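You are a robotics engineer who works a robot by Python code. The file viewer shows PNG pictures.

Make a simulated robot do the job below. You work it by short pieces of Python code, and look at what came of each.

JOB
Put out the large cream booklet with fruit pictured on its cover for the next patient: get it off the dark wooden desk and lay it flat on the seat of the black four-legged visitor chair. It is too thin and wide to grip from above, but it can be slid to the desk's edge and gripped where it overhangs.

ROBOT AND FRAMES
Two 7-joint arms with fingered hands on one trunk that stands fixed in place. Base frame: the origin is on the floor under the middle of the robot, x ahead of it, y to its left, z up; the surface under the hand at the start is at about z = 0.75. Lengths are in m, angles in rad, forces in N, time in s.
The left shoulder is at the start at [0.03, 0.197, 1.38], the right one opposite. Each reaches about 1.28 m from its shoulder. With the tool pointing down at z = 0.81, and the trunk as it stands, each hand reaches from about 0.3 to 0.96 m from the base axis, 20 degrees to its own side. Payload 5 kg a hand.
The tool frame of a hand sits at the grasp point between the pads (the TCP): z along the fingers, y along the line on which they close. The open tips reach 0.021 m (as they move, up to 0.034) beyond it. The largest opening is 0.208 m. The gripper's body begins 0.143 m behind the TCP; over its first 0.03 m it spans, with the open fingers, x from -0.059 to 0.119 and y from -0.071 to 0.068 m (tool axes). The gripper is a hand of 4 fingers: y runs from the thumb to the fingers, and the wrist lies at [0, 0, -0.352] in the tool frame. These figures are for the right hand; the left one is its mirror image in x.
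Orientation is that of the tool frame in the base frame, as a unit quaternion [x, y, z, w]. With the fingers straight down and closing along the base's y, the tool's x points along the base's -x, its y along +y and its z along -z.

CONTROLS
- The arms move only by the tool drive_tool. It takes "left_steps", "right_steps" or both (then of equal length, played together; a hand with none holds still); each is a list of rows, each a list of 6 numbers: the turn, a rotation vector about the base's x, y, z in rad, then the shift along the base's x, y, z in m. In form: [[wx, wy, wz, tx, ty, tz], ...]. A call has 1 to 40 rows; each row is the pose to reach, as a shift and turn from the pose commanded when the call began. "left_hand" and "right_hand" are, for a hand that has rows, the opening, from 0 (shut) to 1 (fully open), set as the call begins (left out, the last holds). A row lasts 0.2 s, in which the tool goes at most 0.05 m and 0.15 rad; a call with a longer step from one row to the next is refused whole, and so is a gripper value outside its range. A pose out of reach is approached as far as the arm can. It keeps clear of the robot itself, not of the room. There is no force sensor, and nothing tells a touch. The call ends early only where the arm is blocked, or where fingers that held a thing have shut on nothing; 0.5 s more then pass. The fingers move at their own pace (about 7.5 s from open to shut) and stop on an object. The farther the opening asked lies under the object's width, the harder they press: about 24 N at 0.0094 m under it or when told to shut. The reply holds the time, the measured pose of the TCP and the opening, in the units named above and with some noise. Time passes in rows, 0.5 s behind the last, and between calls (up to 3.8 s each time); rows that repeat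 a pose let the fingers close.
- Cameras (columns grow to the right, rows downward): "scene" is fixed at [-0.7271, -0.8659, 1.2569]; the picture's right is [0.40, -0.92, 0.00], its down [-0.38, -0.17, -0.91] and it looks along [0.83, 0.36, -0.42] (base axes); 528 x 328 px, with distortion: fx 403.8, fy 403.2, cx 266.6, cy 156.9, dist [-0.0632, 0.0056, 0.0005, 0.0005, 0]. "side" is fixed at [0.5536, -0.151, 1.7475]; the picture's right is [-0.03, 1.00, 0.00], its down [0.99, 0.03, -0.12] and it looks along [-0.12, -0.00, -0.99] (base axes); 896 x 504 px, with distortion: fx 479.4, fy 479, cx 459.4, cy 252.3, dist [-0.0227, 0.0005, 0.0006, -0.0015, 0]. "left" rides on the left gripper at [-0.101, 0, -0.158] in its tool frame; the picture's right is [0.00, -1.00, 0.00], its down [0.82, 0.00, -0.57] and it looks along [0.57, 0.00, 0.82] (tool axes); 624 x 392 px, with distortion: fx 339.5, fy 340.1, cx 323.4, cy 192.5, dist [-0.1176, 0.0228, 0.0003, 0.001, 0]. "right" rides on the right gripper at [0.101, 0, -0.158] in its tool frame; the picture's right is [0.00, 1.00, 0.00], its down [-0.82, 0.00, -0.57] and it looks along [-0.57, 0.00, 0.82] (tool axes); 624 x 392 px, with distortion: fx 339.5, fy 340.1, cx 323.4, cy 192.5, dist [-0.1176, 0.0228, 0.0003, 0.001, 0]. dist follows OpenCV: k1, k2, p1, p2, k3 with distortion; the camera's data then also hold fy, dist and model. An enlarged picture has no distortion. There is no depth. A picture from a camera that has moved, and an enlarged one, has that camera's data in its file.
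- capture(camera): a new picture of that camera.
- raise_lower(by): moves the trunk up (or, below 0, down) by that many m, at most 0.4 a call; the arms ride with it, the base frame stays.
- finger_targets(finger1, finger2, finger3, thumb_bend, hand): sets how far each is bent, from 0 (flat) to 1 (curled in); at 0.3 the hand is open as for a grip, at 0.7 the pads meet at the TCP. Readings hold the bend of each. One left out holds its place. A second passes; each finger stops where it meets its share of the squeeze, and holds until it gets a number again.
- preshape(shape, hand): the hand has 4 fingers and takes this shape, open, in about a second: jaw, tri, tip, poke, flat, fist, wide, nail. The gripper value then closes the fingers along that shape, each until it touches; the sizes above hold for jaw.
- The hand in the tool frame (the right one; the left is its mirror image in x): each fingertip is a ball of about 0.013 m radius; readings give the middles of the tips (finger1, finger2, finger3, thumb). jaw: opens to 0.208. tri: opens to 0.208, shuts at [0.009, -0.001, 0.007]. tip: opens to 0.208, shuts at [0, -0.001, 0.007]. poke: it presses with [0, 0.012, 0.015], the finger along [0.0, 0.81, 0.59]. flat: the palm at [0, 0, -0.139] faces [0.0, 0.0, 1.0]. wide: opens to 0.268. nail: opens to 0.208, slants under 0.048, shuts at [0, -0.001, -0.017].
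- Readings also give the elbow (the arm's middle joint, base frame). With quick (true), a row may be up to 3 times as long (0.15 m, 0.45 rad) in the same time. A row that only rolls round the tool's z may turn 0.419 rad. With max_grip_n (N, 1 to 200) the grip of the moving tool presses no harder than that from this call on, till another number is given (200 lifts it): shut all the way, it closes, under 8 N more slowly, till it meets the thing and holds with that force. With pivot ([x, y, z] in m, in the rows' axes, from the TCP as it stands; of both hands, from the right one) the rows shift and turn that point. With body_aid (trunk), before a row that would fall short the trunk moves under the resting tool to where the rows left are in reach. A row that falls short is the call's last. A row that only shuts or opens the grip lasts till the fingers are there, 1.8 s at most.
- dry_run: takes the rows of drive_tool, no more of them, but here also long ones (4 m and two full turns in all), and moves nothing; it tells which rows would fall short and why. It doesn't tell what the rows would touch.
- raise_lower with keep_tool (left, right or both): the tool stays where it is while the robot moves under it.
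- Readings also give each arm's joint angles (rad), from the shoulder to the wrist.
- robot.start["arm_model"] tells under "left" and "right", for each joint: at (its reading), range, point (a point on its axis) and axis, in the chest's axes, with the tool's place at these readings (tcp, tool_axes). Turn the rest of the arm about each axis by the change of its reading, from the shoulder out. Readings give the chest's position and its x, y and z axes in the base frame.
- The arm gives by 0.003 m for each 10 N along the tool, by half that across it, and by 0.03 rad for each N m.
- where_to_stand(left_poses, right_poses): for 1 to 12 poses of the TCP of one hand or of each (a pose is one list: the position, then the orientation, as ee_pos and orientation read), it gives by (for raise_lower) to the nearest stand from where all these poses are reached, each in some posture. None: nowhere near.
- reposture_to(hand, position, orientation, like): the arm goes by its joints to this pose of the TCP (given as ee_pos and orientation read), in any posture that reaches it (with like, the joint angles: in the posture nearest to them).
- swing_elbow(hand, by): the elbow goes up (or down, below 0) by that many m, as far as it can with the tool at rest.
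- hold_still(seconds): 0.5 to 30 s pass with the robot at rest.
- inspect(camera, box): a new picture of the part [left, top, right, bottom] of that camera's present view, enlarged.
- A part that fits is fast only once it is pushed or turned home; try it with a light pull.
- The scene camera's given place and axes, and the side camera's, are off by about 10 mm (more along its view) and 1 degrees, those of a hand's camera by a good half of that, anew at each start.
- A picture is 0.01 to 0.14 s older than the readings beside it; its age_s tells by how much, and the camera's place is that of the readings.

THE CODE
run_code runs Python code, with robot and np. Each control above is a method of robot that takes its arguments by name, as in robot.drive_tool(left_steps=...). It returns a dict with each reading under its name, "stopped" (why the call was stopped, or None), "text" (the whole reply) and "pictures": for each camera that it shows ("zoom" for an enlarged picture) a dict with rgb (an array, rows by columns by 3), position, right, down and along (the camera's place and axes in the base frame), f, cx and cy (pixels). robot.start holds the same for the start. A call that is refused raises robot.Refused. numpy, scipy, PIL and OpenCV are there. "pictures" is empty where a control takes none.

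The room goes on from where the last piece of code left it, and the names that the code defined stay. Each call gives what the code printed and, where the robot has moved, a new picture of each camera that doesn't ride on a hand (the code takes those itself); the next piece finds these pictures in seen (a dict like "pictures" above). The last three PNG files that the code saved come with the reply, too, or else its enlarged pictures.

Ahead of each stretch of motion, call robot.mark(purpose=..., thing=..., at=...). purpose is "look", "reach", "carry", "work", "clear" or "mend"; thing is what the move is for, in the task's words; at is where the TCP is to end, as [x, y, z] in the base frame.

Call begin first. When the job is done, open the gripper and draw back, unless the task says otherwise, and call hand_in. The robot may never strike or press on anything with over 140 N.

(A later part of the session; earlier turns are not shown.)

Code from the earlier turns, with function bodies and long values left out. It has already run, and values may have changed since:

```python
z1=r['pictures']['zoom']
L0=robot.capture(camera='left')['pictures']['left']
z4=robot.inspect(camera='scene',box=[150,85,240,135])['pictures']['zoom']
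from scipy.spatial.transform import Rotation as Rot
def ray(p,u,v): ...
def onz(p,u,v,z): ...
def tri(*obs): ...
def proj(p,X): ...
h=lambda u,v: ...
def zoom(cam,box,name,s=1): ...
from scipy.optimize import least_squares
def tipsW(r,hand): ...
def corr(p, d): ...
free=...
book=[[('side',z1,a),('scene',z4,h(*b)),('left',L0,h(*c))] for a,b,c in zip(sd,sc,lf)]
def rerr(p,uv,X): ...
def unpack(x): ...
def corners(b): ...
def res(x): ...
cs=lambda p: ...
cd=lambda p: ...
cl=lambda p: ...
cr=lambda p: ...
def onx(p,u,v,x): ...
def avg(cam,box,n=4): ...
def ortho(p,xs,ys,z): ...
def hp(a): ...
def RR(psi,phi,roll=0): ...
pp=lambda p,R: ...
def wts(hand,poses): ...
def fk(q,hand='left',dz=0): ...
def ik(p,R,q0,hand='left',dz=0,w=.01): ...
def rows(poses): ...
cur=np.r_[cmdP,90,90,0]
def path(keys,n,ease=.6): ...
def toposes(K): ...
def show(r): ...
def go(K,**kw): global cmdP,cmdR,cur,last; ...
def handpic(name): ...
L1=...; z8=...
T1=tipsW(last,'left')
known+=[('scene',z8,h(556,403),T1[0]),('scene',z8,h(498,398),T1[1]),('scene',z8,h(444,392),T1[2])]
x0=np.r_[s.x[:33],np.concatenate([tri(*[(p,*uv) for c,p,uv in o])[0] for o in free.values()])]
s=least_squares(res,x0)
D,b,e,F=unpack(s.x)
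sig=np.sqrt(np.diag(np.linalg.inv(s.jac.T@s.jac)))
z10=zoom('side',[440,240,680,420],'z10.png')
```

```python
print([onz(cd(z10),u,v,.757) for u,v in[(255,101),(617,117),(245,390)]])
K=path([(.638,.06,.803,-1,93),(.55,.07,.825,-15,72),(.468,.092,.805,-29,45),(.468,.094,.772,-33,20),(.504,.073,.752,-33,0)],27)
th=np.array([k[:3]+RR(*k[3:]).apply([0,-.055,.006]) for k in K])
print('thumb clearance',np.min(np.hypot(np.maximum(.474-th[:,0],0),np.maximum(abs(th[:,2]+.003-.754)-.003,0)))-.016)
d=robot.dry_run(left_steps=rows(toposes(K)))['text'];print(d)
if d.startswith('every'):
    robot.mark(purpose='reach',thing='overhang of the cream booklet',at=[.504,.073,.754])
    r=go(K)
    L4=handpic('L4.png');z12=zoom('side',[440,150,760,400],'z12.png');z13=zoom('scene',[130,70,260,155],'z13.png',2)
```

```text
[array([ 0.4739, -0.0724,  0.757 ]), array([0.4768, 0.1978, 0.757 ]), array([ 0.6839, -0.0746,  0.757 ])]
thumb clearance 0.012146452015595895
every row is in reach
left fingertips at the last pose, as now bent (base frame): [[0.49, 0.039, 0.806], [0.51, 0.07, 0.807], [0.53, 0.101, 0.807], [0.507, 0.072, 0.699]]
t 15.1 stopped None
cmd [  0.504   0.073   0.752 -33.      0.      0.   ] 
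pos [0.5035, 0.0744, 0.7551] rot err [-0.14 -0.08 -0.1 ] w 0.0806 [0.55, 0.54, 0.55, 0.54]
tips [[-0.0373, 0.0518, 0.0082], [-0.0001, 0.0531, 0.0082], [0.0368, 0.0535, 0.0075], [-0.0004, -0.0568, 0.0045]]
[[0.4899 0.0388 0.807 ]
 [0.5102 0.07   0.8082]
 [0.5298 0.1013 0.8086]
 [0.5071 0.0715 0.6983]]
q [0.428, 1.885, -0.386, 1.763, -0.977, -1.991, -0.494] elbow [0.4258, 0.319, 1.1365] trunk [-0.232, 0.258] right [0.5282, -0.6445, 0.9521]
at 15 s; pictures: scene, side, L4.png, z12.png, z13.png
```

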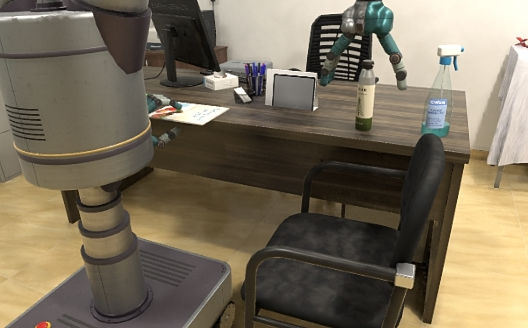

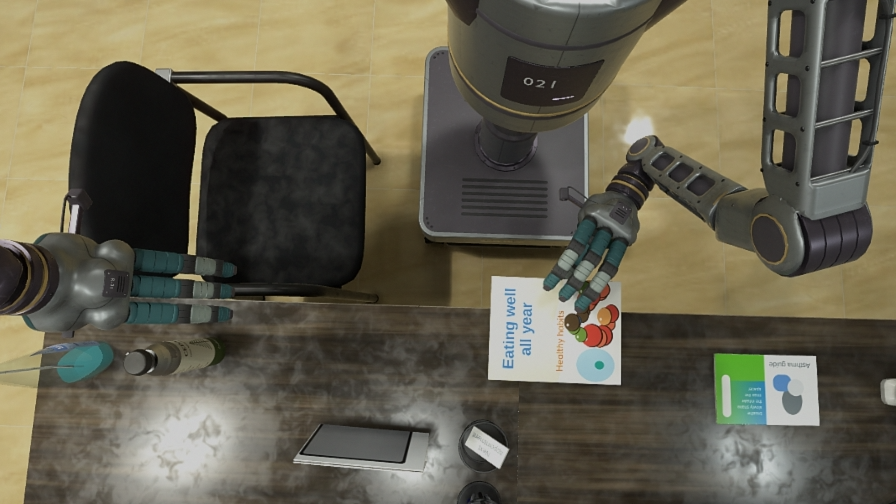

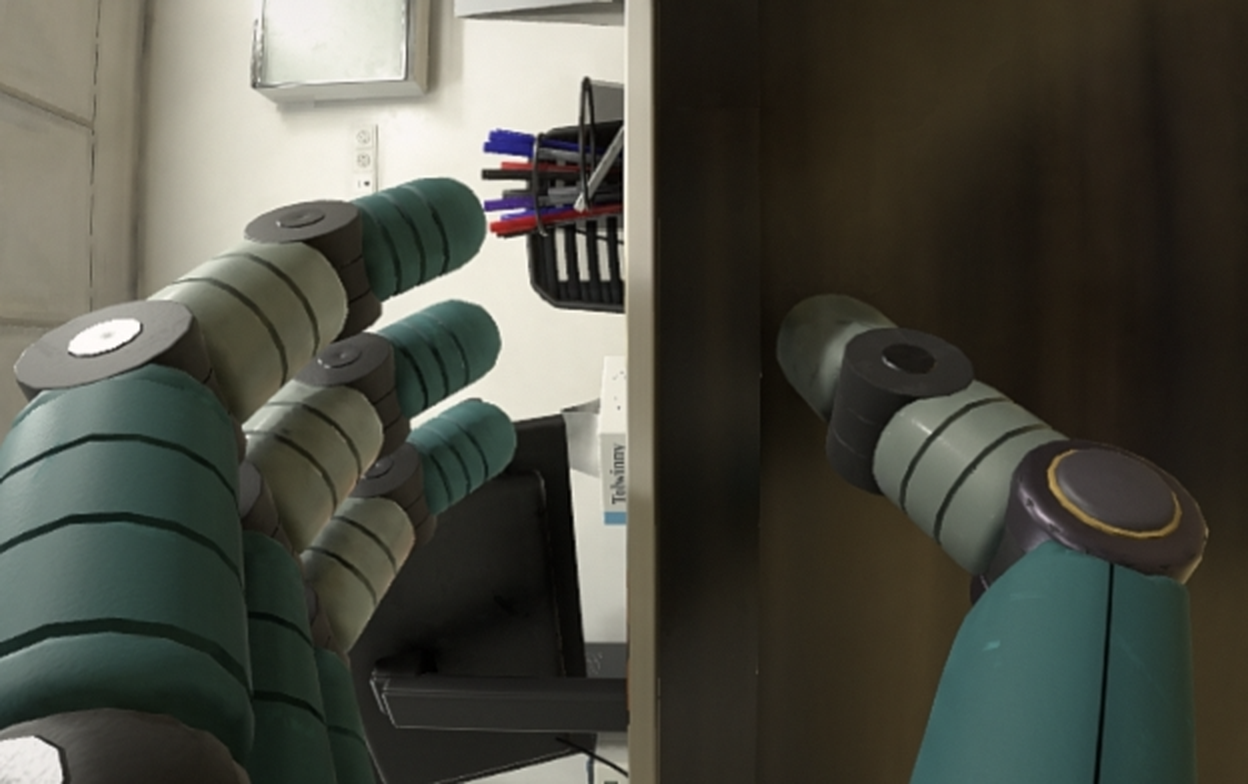

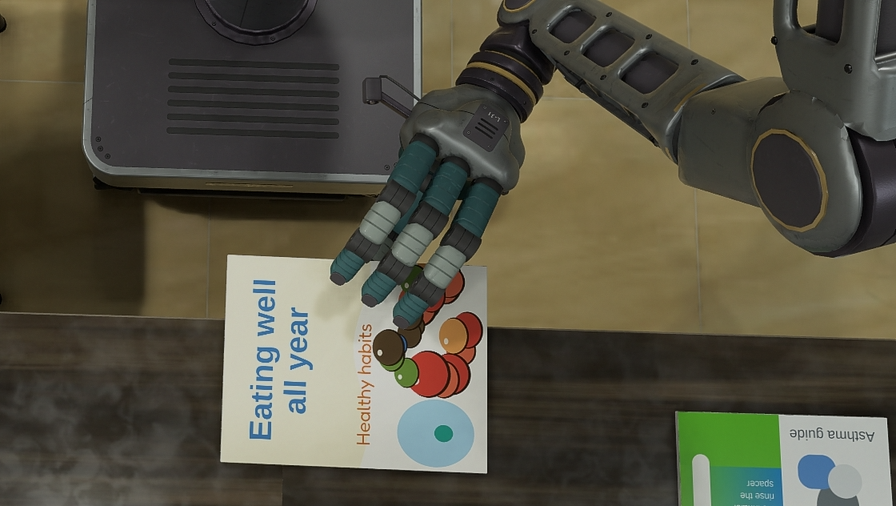

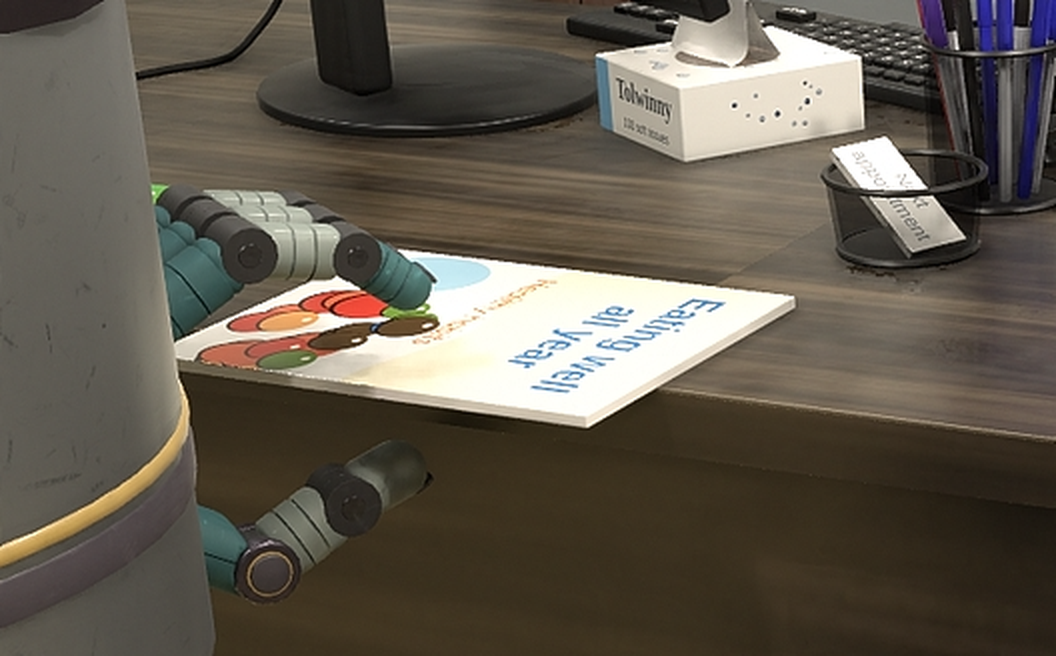

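```python
robot.mark(purpose='reach',thing='grip the cream booklet where it overhangs',at=[.504,.073,.754])
r=go([cur.copy(),cur.copy()],left_hand=0)
L5=handpic('L5.png');z12=zoom('side',[440,220,680,400],'z12.png');z13=zoom('scene',[130,70,260,155],'z13.png',2)
```

```text
t 19.2 stopped None
cmd [  0.504   0.073   0.752 -33.      0.      0.   ] 
pos [0.5044, 0.0754, 0.7541] rot err [-0.03 -0.11  0.01] w 0.0048 [0.7, 0.7, 0.7, 0.69]
tips [[-0.037, 0.0137, 0.0083], [-0.0008, 0.0136, 0.0076], [0.0367, 0.0129, 0.0081], [0.0001, -0.0168, 0.0059]]
[[0.4912 0.0399 0.7678]
 [0.5103 0.0706 0.7677]
 [0.5312 0.1018 0.767 ]
 [0.5094 0.0723 0.7373]]
q [0.426, 1.885, -0.386, 1.763, -0.976, -1.991, -0.494] elbow [0.4258, 0.319, 1.1365] trunk [-0.232, 0.258] right [0.5283, -0.6445, 0.9521]
at 19 s; pictures: scene, side, L5.png, z12.png, z13.png
```

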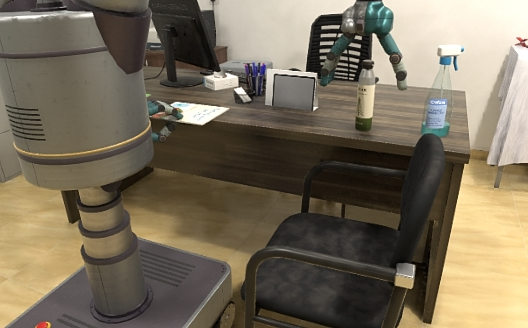

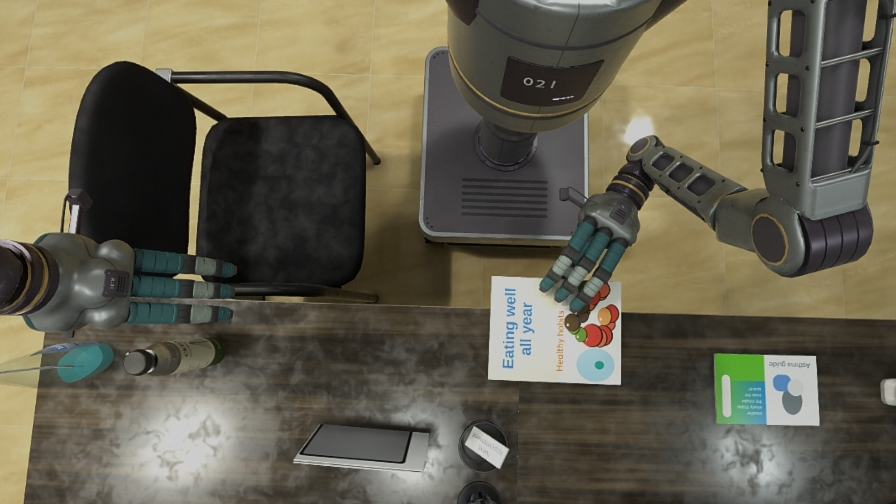

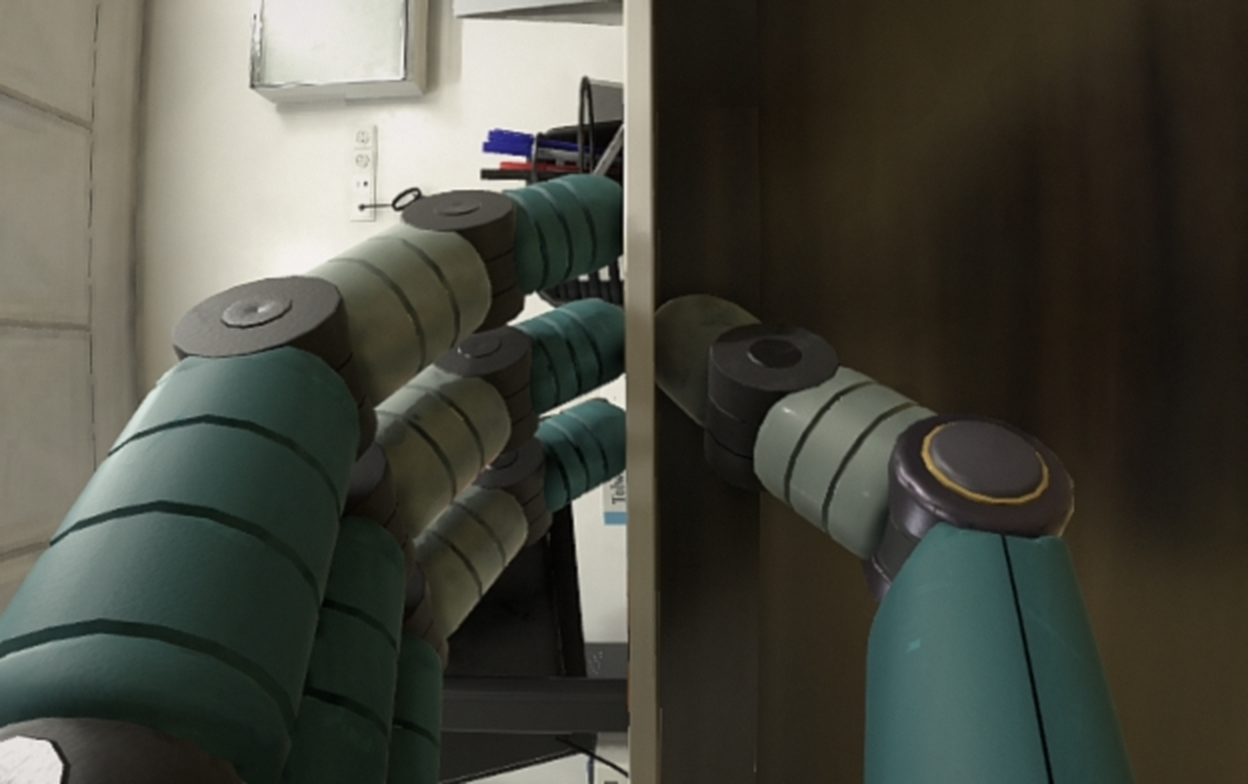

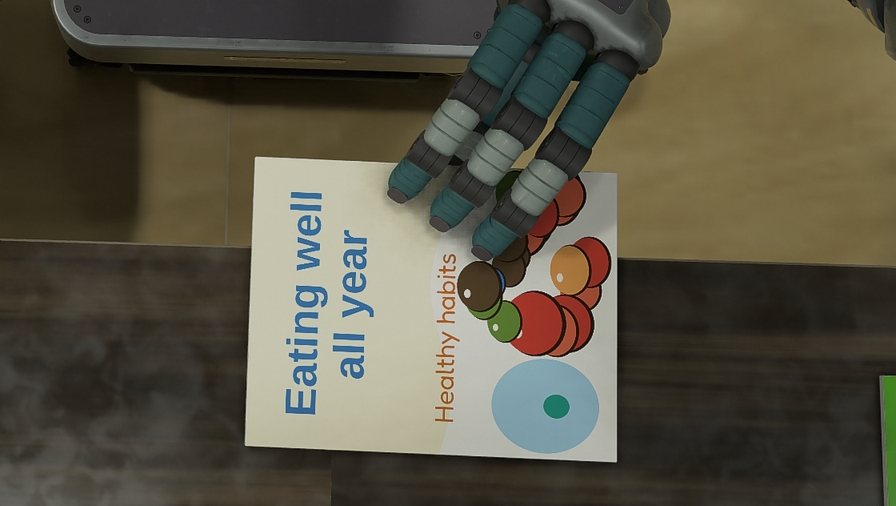

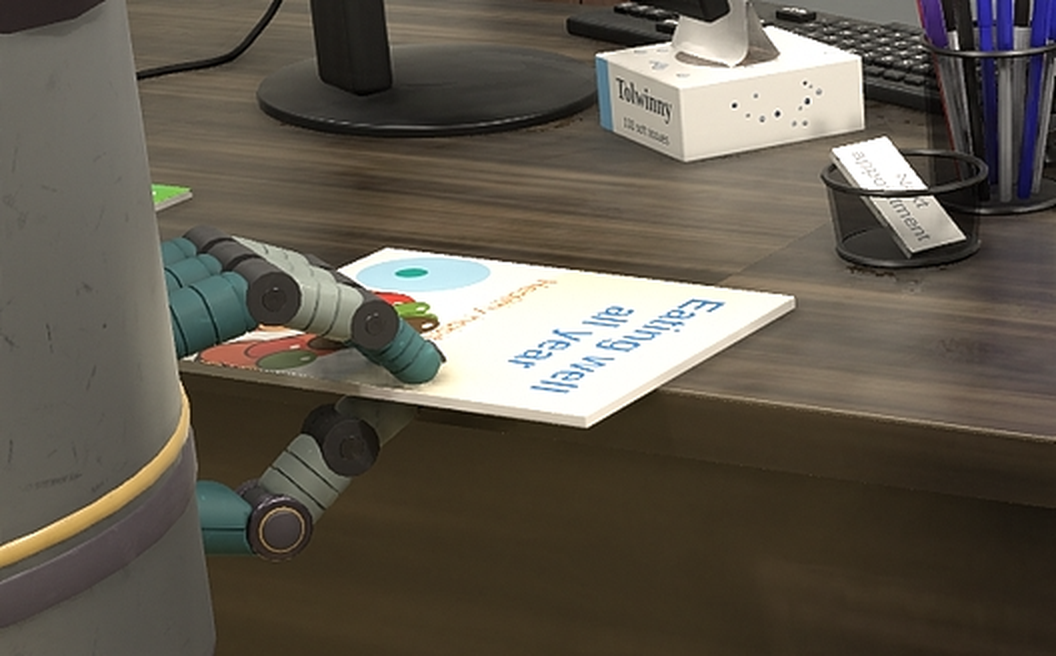

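```python
G0=last
robot.mark(purpose='carry',thing='the cream booklet, lifted off the desk',at=[.498,.068,.805])
r=go(path([(.504,.073,.775,-33,0),(.498,.068,.802,-36,0)],8))
L6=handpic('L6.png');z12=zoom('side',[440,220,680,400],'z12.png');z13=zoom('scene',[130,60,260,145],'z13.png',2)
```

```text
t 21.3 stopped None
cmd [  0.498   0.068   0.802 -36.      0.      0.   ] 
pos [0.4972, 0.0694, 0.804] rot err [0.11 0.33 0.11] w 0.0046 [0.7, 0.7, 0.7, 0.69]
tips [[-0.0375, 0.0144, 0.0079], [-0.0008, 0.0136, 0.0076], [0.0375, 0.0124, 0.0081], [-0.0001, -0.0154, 0.0038]]
[[0.4817 0.0344 0.8184]
 [0.503  0.0643 0.8176]
 [0.5258 0.095  0.8163]
 [0.5001 0.0671 0.7886]]
q [0.586, 1.726, -0.272, 1.904, -1.211, -1.801, -0.637] elbow [0.4126, 0.4103, 1.1789] trunk [-0.232, 0.258] right [0.5281, -0.6445, 0.9523]
at 21 s; pictures: scene, side, L6.png, z12.png, z13.png
```

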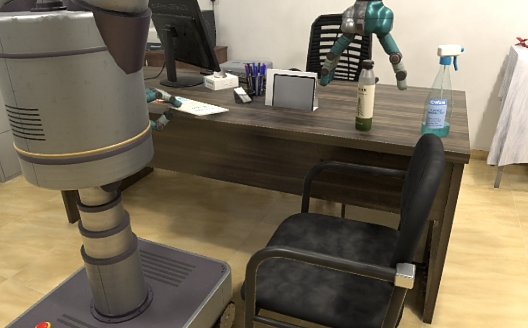

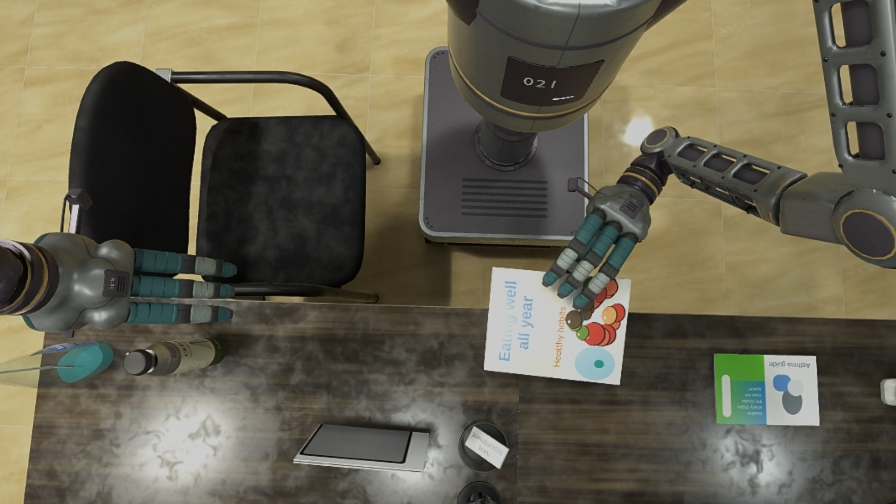

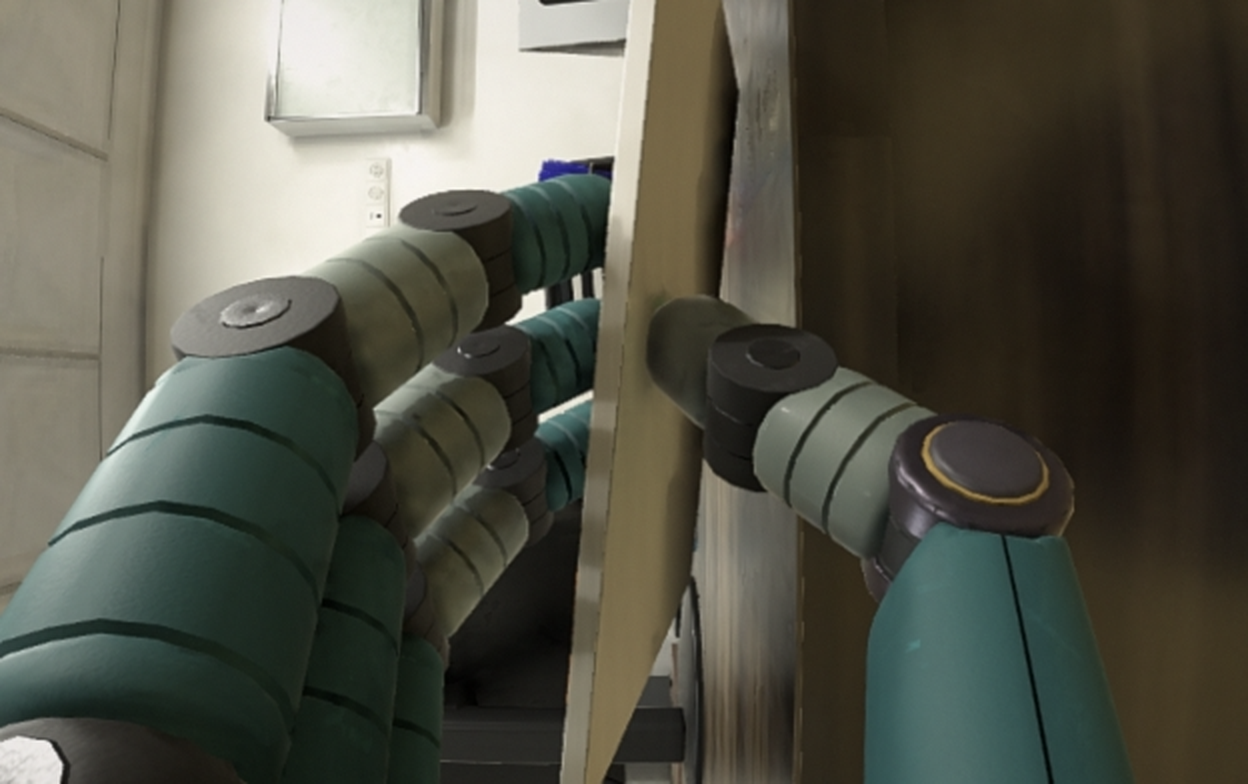

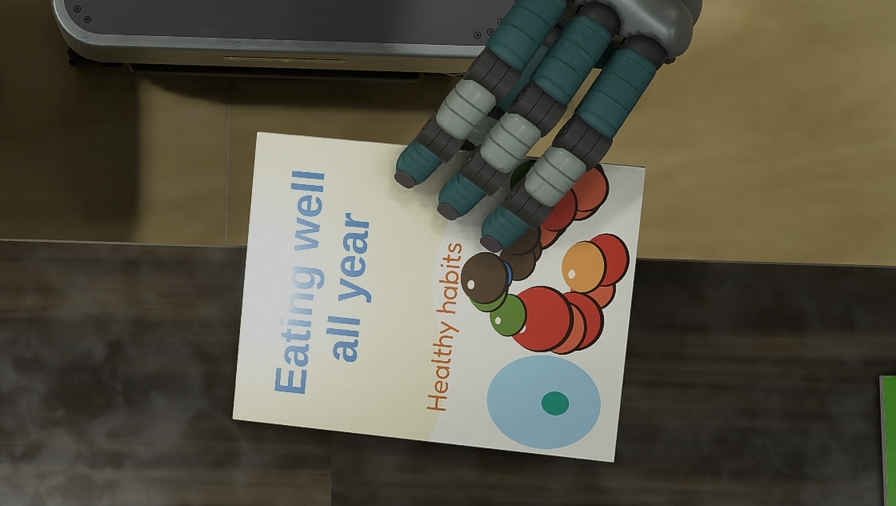

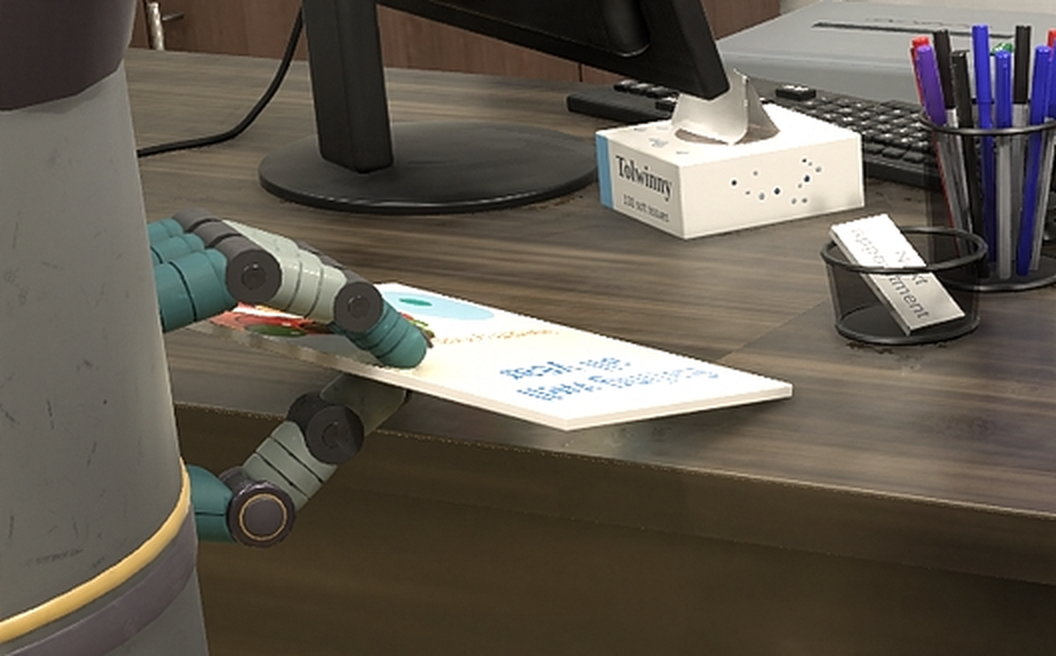

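```python
BC=np.array([[-.105,-.135,0],[-.105,.135,0],[.105,.135,0],[.105,-.135,0],[.0674,.0908,0]])
def fitbook(obs,x0):
    f=lambda x:np.concatenate([rerr(p,uv,x[:3]+Rot.from_rotvec(x[3:]).apply(BC[i])) for i,p,uv in obs])
    s_=least_squares(f,x0);R=Rot.from_rotvec(s_.x[3:]);c=s_.x[:3]
    print('centre',c,'ypr',R.as_euler('ZYX',degrees=True),'rms',np.sqrt(np.mean(s_.fun**2)));print(c+R.apply(BC[:4]))
    Rt=Rot.from_quat(last['left_orientation']);print('in tool: centre',Rt.inv().apply(c-last['left_ee_pos']),'normal',Rt.inv().apply(R.apply([0,0,1])),'\ntips in book',R.inv().apply(tipsW(last,'left')-c))
    return c,R
bc,bR=fitbook([(0,cd(z12),(257.5,132)),(1,cd(z12),(645,167.5)),(2,cd(z12),(614,462)),(3,cd(z12),(233,419)),(0,cs(z13),h(568,419)),(3,cs(z13),h(792,385)),(4,cs(z13),h(415,302))],[.58,.05,.78,0,.2,0])
z14=zoom('scene',[195,98,245,129],'z14.png',2)
L7=handpic('L7.png')
```

```text
centre [0.571  0.0549 0.7922] ypr [-2.6449 11.6887  6.0028] rms 0.0003240896066911957
[[ 0.4592 -0.0743  0.7996]
 [ 0.4773  0.1936  0.8273]
 [ 0.6827  0.1842  0.7847]
 [ 0.6646 -0.0838  0.7571]]
in tool: centre [ 0.0315 -0.0114  0.0683] normal [0.0212 0.9752 0.2203] 
tips in book [[-0.0917 -0.0237  0.0103]
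 [-0.0721  0.0073  0.0103]
 [-0.0509  0.0392  0.01  ]
 [-0.0691  0.007  -0.0188]]
at 21 s; pictures: z14.png, L7.png
```

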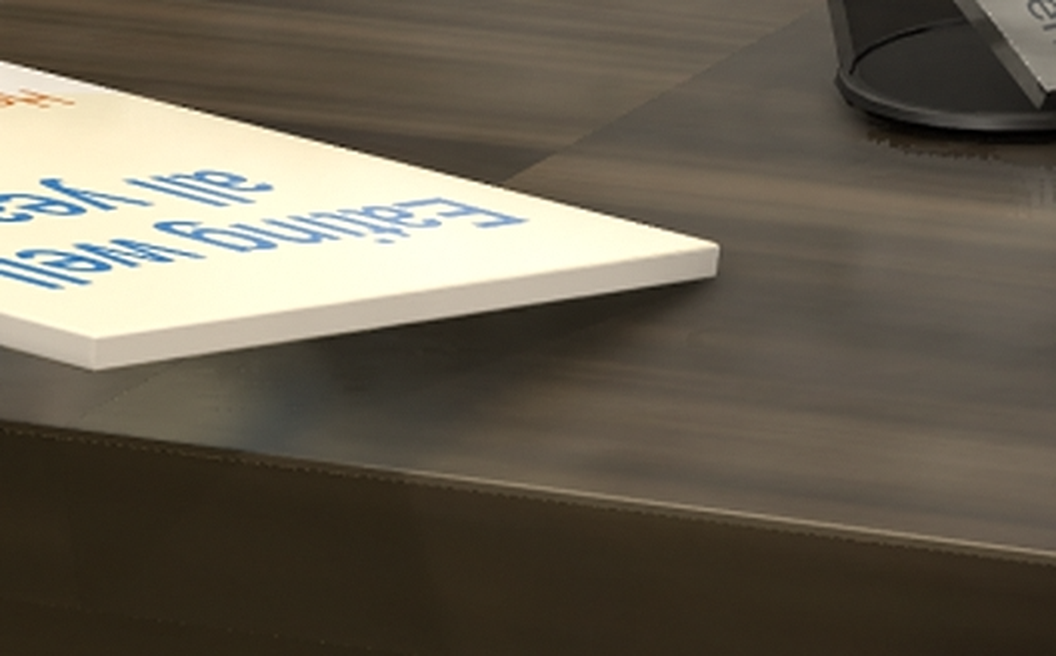

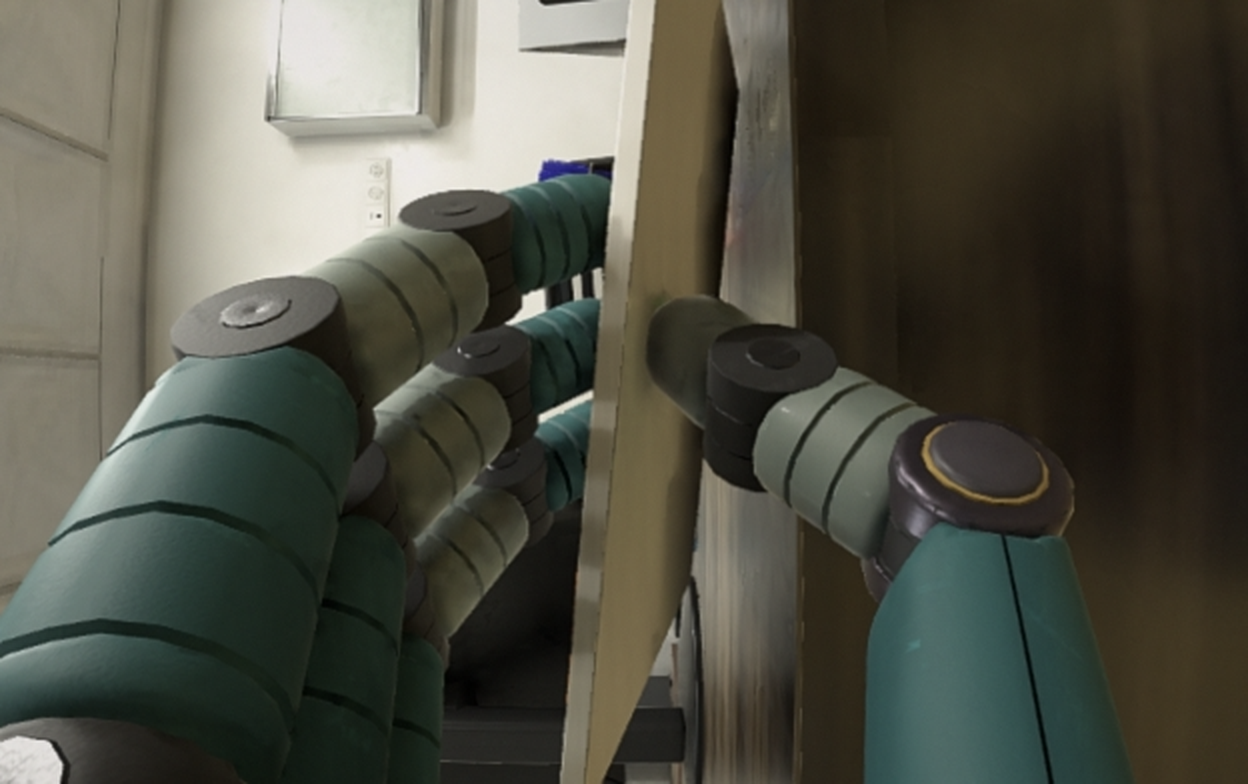

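```python
K=path([(.497,.06,.852,-43,-13)],9)
d=robot.dry_run(left_steps=rows(toposes(K)))['text'];print(d)
if d.startswith('every'):
    robot.mark(purpose='carry',thing='the cream booklet, lifted off the desk',at=[.497,.06,.854])
    r=go(K)
    L6=handpic('L6.png');z12=zoom('side',[440,220,680,400],'z12.png');z13=zoom('scene',[130,55,260,140],'z13.png',2)
```

```text
every row is in reach
left fingertips at the last pose, as now bent (base frame): [[0.474, 0.031, 0.87], [0.5, 0.058, 0.869], [0.525, 0.085, 0.868], [0.501, 0.056, 0.84]]
t 23.6 stopped None
cmd [  0.497   0.06    0.852 -43.    -13.      0.   ] 
pos [0.497, 0.0624, 0.8539] rot err [0.29 0.3  0.15] w 0.0046 [0.7, 0.7, 0.7, 0.69]
tips [[-0.0375, 0.0144, 0.0079], [-0.0008, 0.0136, 0.0076], [0.0374, 0.0128, 0.0084], [-0.0001, -0.0154, 0.0038]]
[[0.4748 0.0318 0.8697]
 [0.4997 0.0588 0.8688]
 [0.5264 0.0861 0.8682]
 [0.5021 0.0575 0.8397]]
q [0.789, 1.698, -0.127, 1.785, -1.585, -1.677, -0.597] elbow [0.3561, 0.4801, 1.1693] trunk [-0.232, 0.258] right [0.5282, -0.6446, 0.9523]
at 24 s; pictures: scene, side, L6.png, z12.png, z13.png
```

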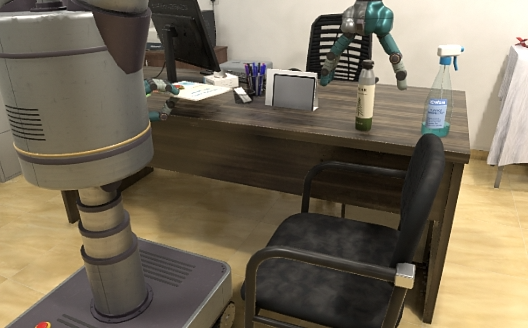

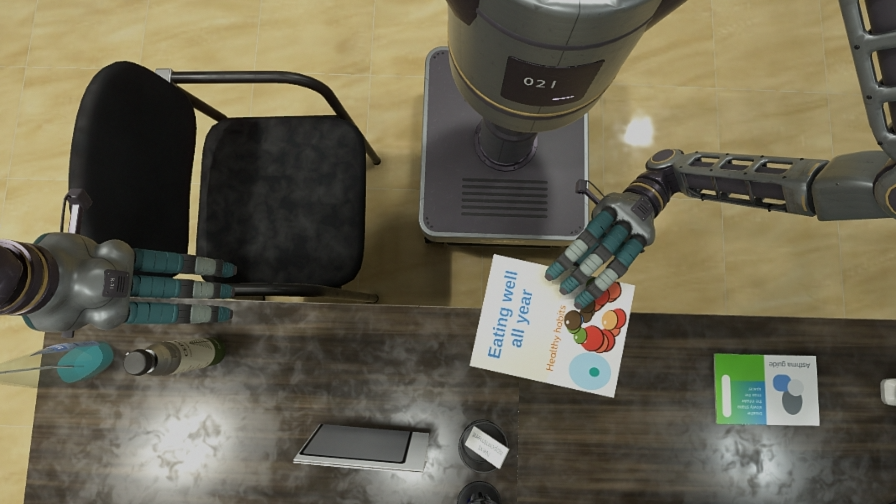

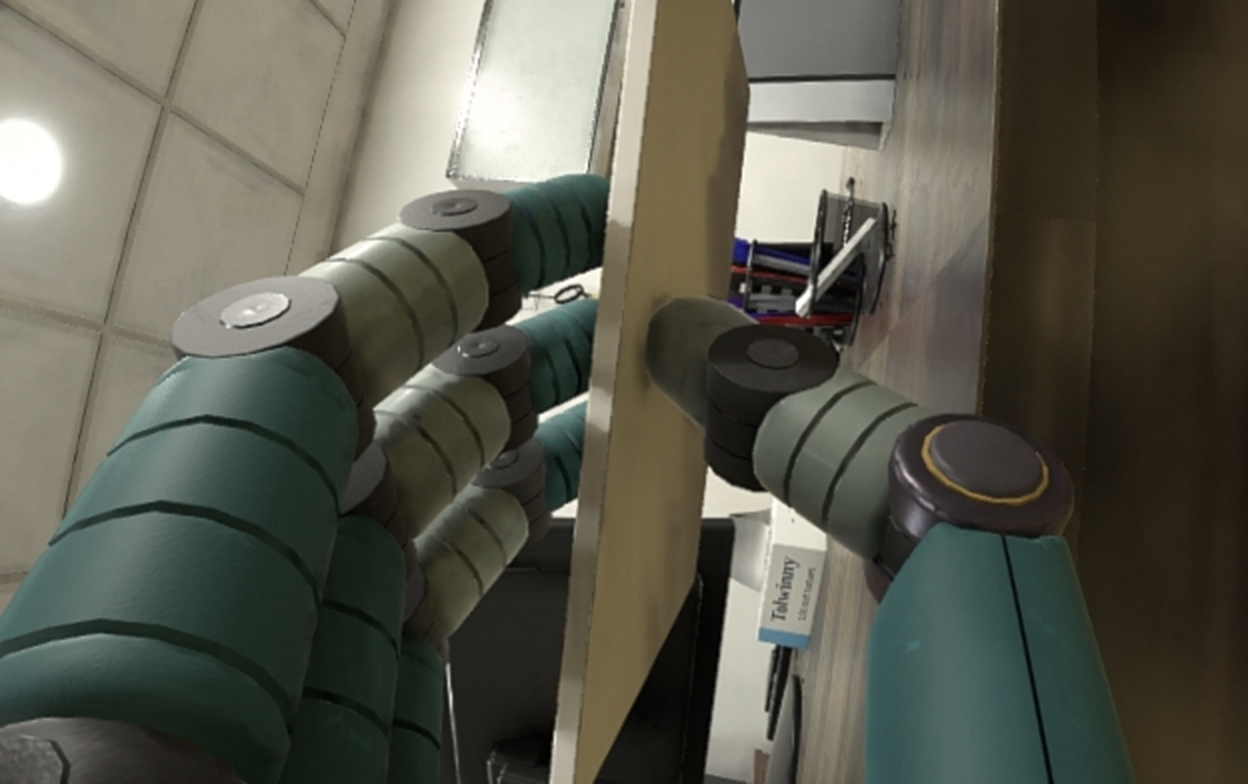

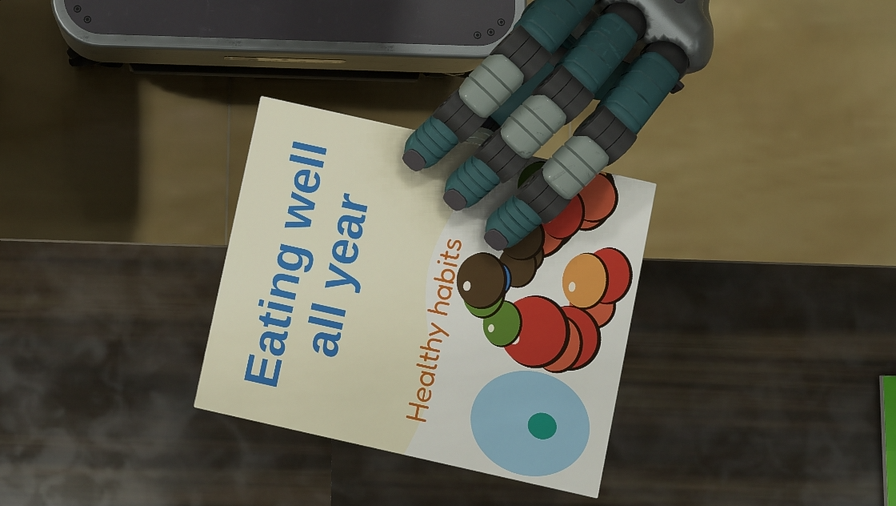

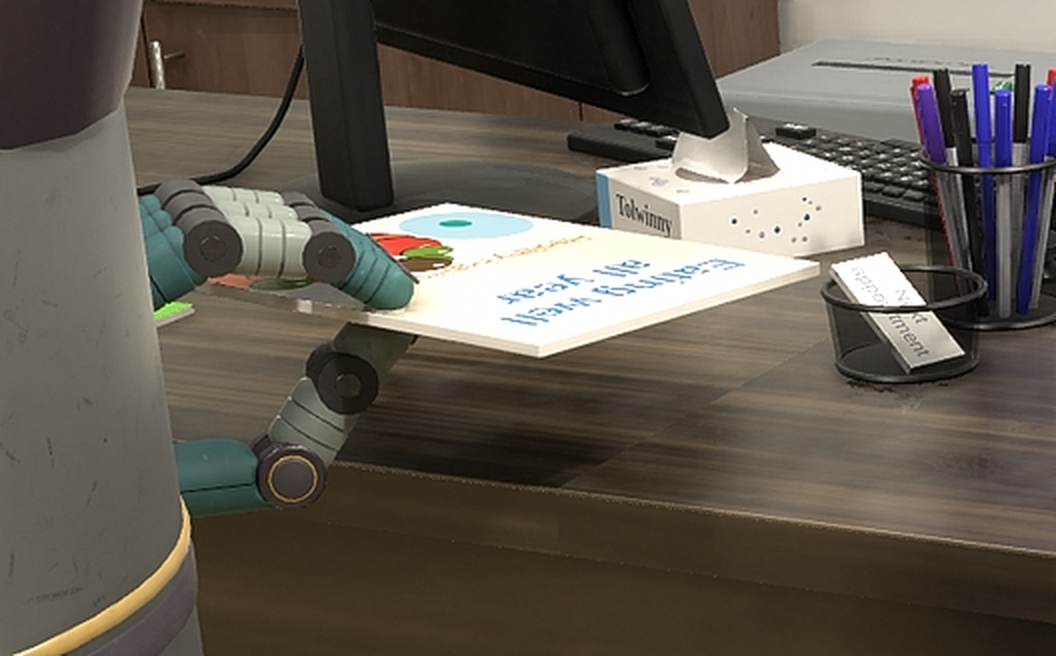

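```python
bc,bR=fitbook([(0,cd(z12),(261,96)),(1,cd(z12),(656,183.5)),(2,cd(z12),(598,498)),(3,cd(z12),(194,407)),(0,cs(z13),h(540,347)),(3,cs(z13),h(819,263)),(4,cs(z13),h(456,223)),(2,cs(z13),h(447,204))],[.58,.05,.85,0,0,0])
K=path([(.415,-.125,.85,-80,-11),(.335,-.275,.83,-100,-7),(.256,-.378,.80,-113,-3)],22)
d=robot.dry_run(left_steps=rows(toposes(K)))['text'];print(d)
print(robot.dry_run(right_steps=[[0,0,0,0,0,.232]])['text'])
if d.startswith('every'):
    robot.mark(purpose='carry',thing='the cream booklet, to the seat of the visitor chair',at=[.256,-.378,.80])
    r=go(K)
    L8=handpic('L8.png')
```

```text
centre [0.5685 0.0362 0.8563] ypr [-10.7008   1.9689   0.0151] rms 0.0003651038572567341
[[ 0.4404 -0.0769  0.8599]
 [ 0.4905  0.1884  0.86  ]
 [ 0.6967  0.1494  0.8528]
 [ 0.6466 -0.1159  0.8527]]
in tool: centre [ 0.0295 -0.0129  0.0691] normal [0.0181 0.969  0.2463] 
tips in book [[-0.0917 -0.0217  0.0102]
 [-0.0722  0.0094  0.01  ]
 [-0.0511  0.0412  0.0101]
 [-0.0686  0.0086 -0.019 ]]
every row is in reach
left fingertips at the last pose, as now bent (base frame): [[0.218, -0.369, 0.817], [0.252, -0.383, 0.816], [0.286, -0.398, 0.816], [0.253, -0.381, 0.786]]
every row is in reach
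right fingertips at the last pose, as now bent (base frame): [[0.491, -0.528, 1.178], [0.528, -0.528, 1.178], [0.565, -0.528, 1.178], [0.528, -0.763, 1.181]]
t 28.3 stopped None
cmd [   0.256   -0.378    0.8   -113.      -3.       0.   ] 
pos [0.2542, -0.3759, 0.8019] rot err [ 0.05 -0.29 -0.17] w 0.0051 [0.7, 0.7, 0.7, 0.69]
tips [[-0.0375, 0.0144, 0.0079], [-0.0008, 0.0136, 0.0076], [0.0374, 0.0128, 0.0084], [-0.0001, -0.0154, 0.0038]]
[[ 0.2168 -0.3677  0.8165]
 [ 0.2507 -0.3819  0.8159]
 [ 0.2855 -0.3977  0.8153]
 [ 0.2524 -0.3801  0.7867]]
q [-0.073, 1.918, 0.007, 1.489, -1.838, -1.215, -0.129] elbow [0.4659, 0.098, 1.2003] trunk [-0.232, 0.258] right [0.5283, -0.6447, 0.9519]
at 28 s; pictures: scene, side, L8.png
```

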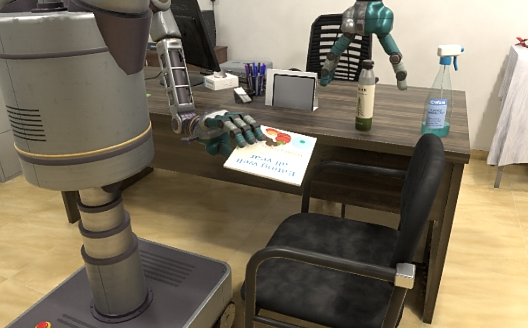

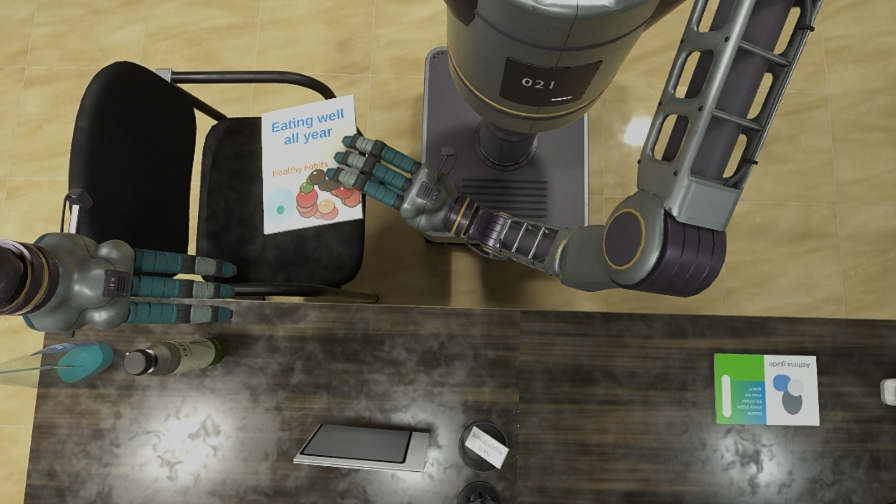

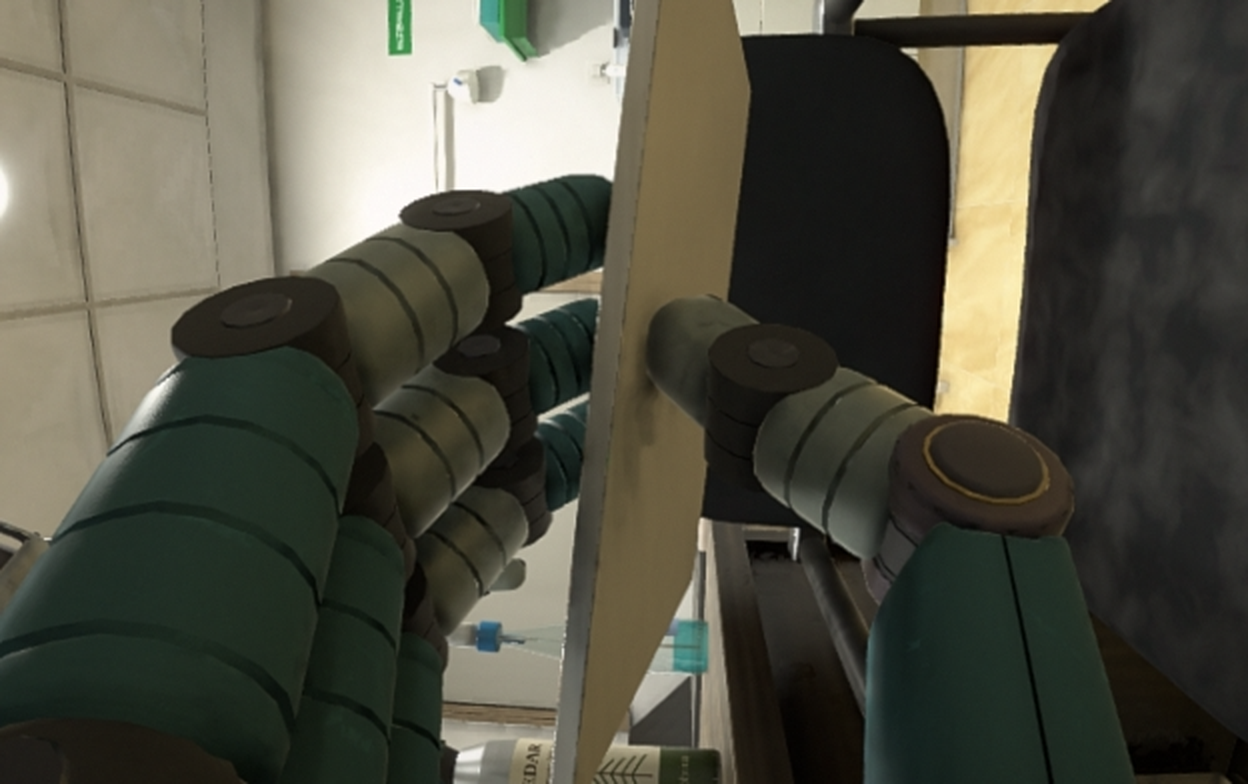

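```python
robot.mark(purpose='carry',thing='the cream booklet, down to the seat',at=[.255,-.377,.574])
z_before=last['left_ee_pos'][2]
r=robot.raise_lower(by=-.228,keep_tool='right');print(r['text'])
last=r;cur[2]+=r['left_ee_pos'][2]-z_before;cmdP=cur[:3].copy();show(r)
L9=handpic('L9.png');z15=zoom('side',[200,90,480,300],'z15.png');z16=zoom('scene',[180,160,380,300],'z16.png',2)
```

```text
time: 32.3
left_ee_pos: [0.2538, -0.3759, 0.5741]
left_orientation: [0.675, -0.139, -0.144, 0.71]
left_gripper_width: 0.0048
left_shape: jaw
left_bend: [0.7, 0.7, 0.7, 0.69]
left_fingertips: [[-0.0377, 0.0127, 0.0075], [-0.0008, 0.0136, 0.0076], [0.0374, 0.0128, 0.0084], [-0.0005, -0.0157, 0.0048]]
left_joint angles: [-0.077, 1.918, 0.005, 1.487, -1.833, -1.216, -0.131]
left_elbow: [0.4638, 0.0968, 0.9754]
right_ee_pos: [0.5297, -0.6451, 0.9542]
right_orientation: [0.0, 1.0, 0.001, -0.001]
right_gripper_width: 0.2081
right_shape: jaw
right_bend: [0.3, 0.3, 0.3, 0.3]
right_fingertips: [[0.0372, 0.1166, 0.0092], [-0.0003, 0.1157, 0.0088], [-0.0369, 0.1161, 0.0094], [-0.0002, -0.1187, 0.0059]]
right_joint angles: [0.531, 0.326, -0.131, 1.66, -0.286, 0.96, -2.079]
right_elbow: [0.1966, -0.443, 1.5332]
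trunk travel left (down, up): [-0.004, 0.486]
chest position: [0.0038, -0.003, 1.1497]
chest axes: [[1.0, 0.0, -0.0033], [0.0, 1.0, 0.0027], [0.0033, -0.0027, 1.0]]
t 32.3 stopped None
cmd [   0.256    -0.378     0.5722 -113.       -3.        0.    ] 
pos [0.2538, -0.3759, 0.5741] rot err [ 0.06 -0.21 -0.09] w 0.0048 [0.7, 0.7, 0.7, 0.69]
tips [[-0.0377, 0.0127, 0.0075], [-0.0008, 0.0136, 0.0076], [0.0374, 0.0128, 0.0084], [-0.0005, -0.0157, 0.0048]]
[[ 0.2164 -0.3674  0.587 ]
 [ 0.2503 -0.3819  0.5881]
 [ 0.2851 -0.3977  0.5874]
 [ 0.2512 -0.3809  0.5587]]
q [-0.077, 1.918, 0.005, 1.487, -1.833, -1.216, -0.131] elbow [0.4638, 0.0968, 0.9754] trunk [-0.004, 0.486] right [0.5297, -0.6451, 0.9542]
at 32 s; pictures: scene, side, L9.png, z15.png, z16.png
```

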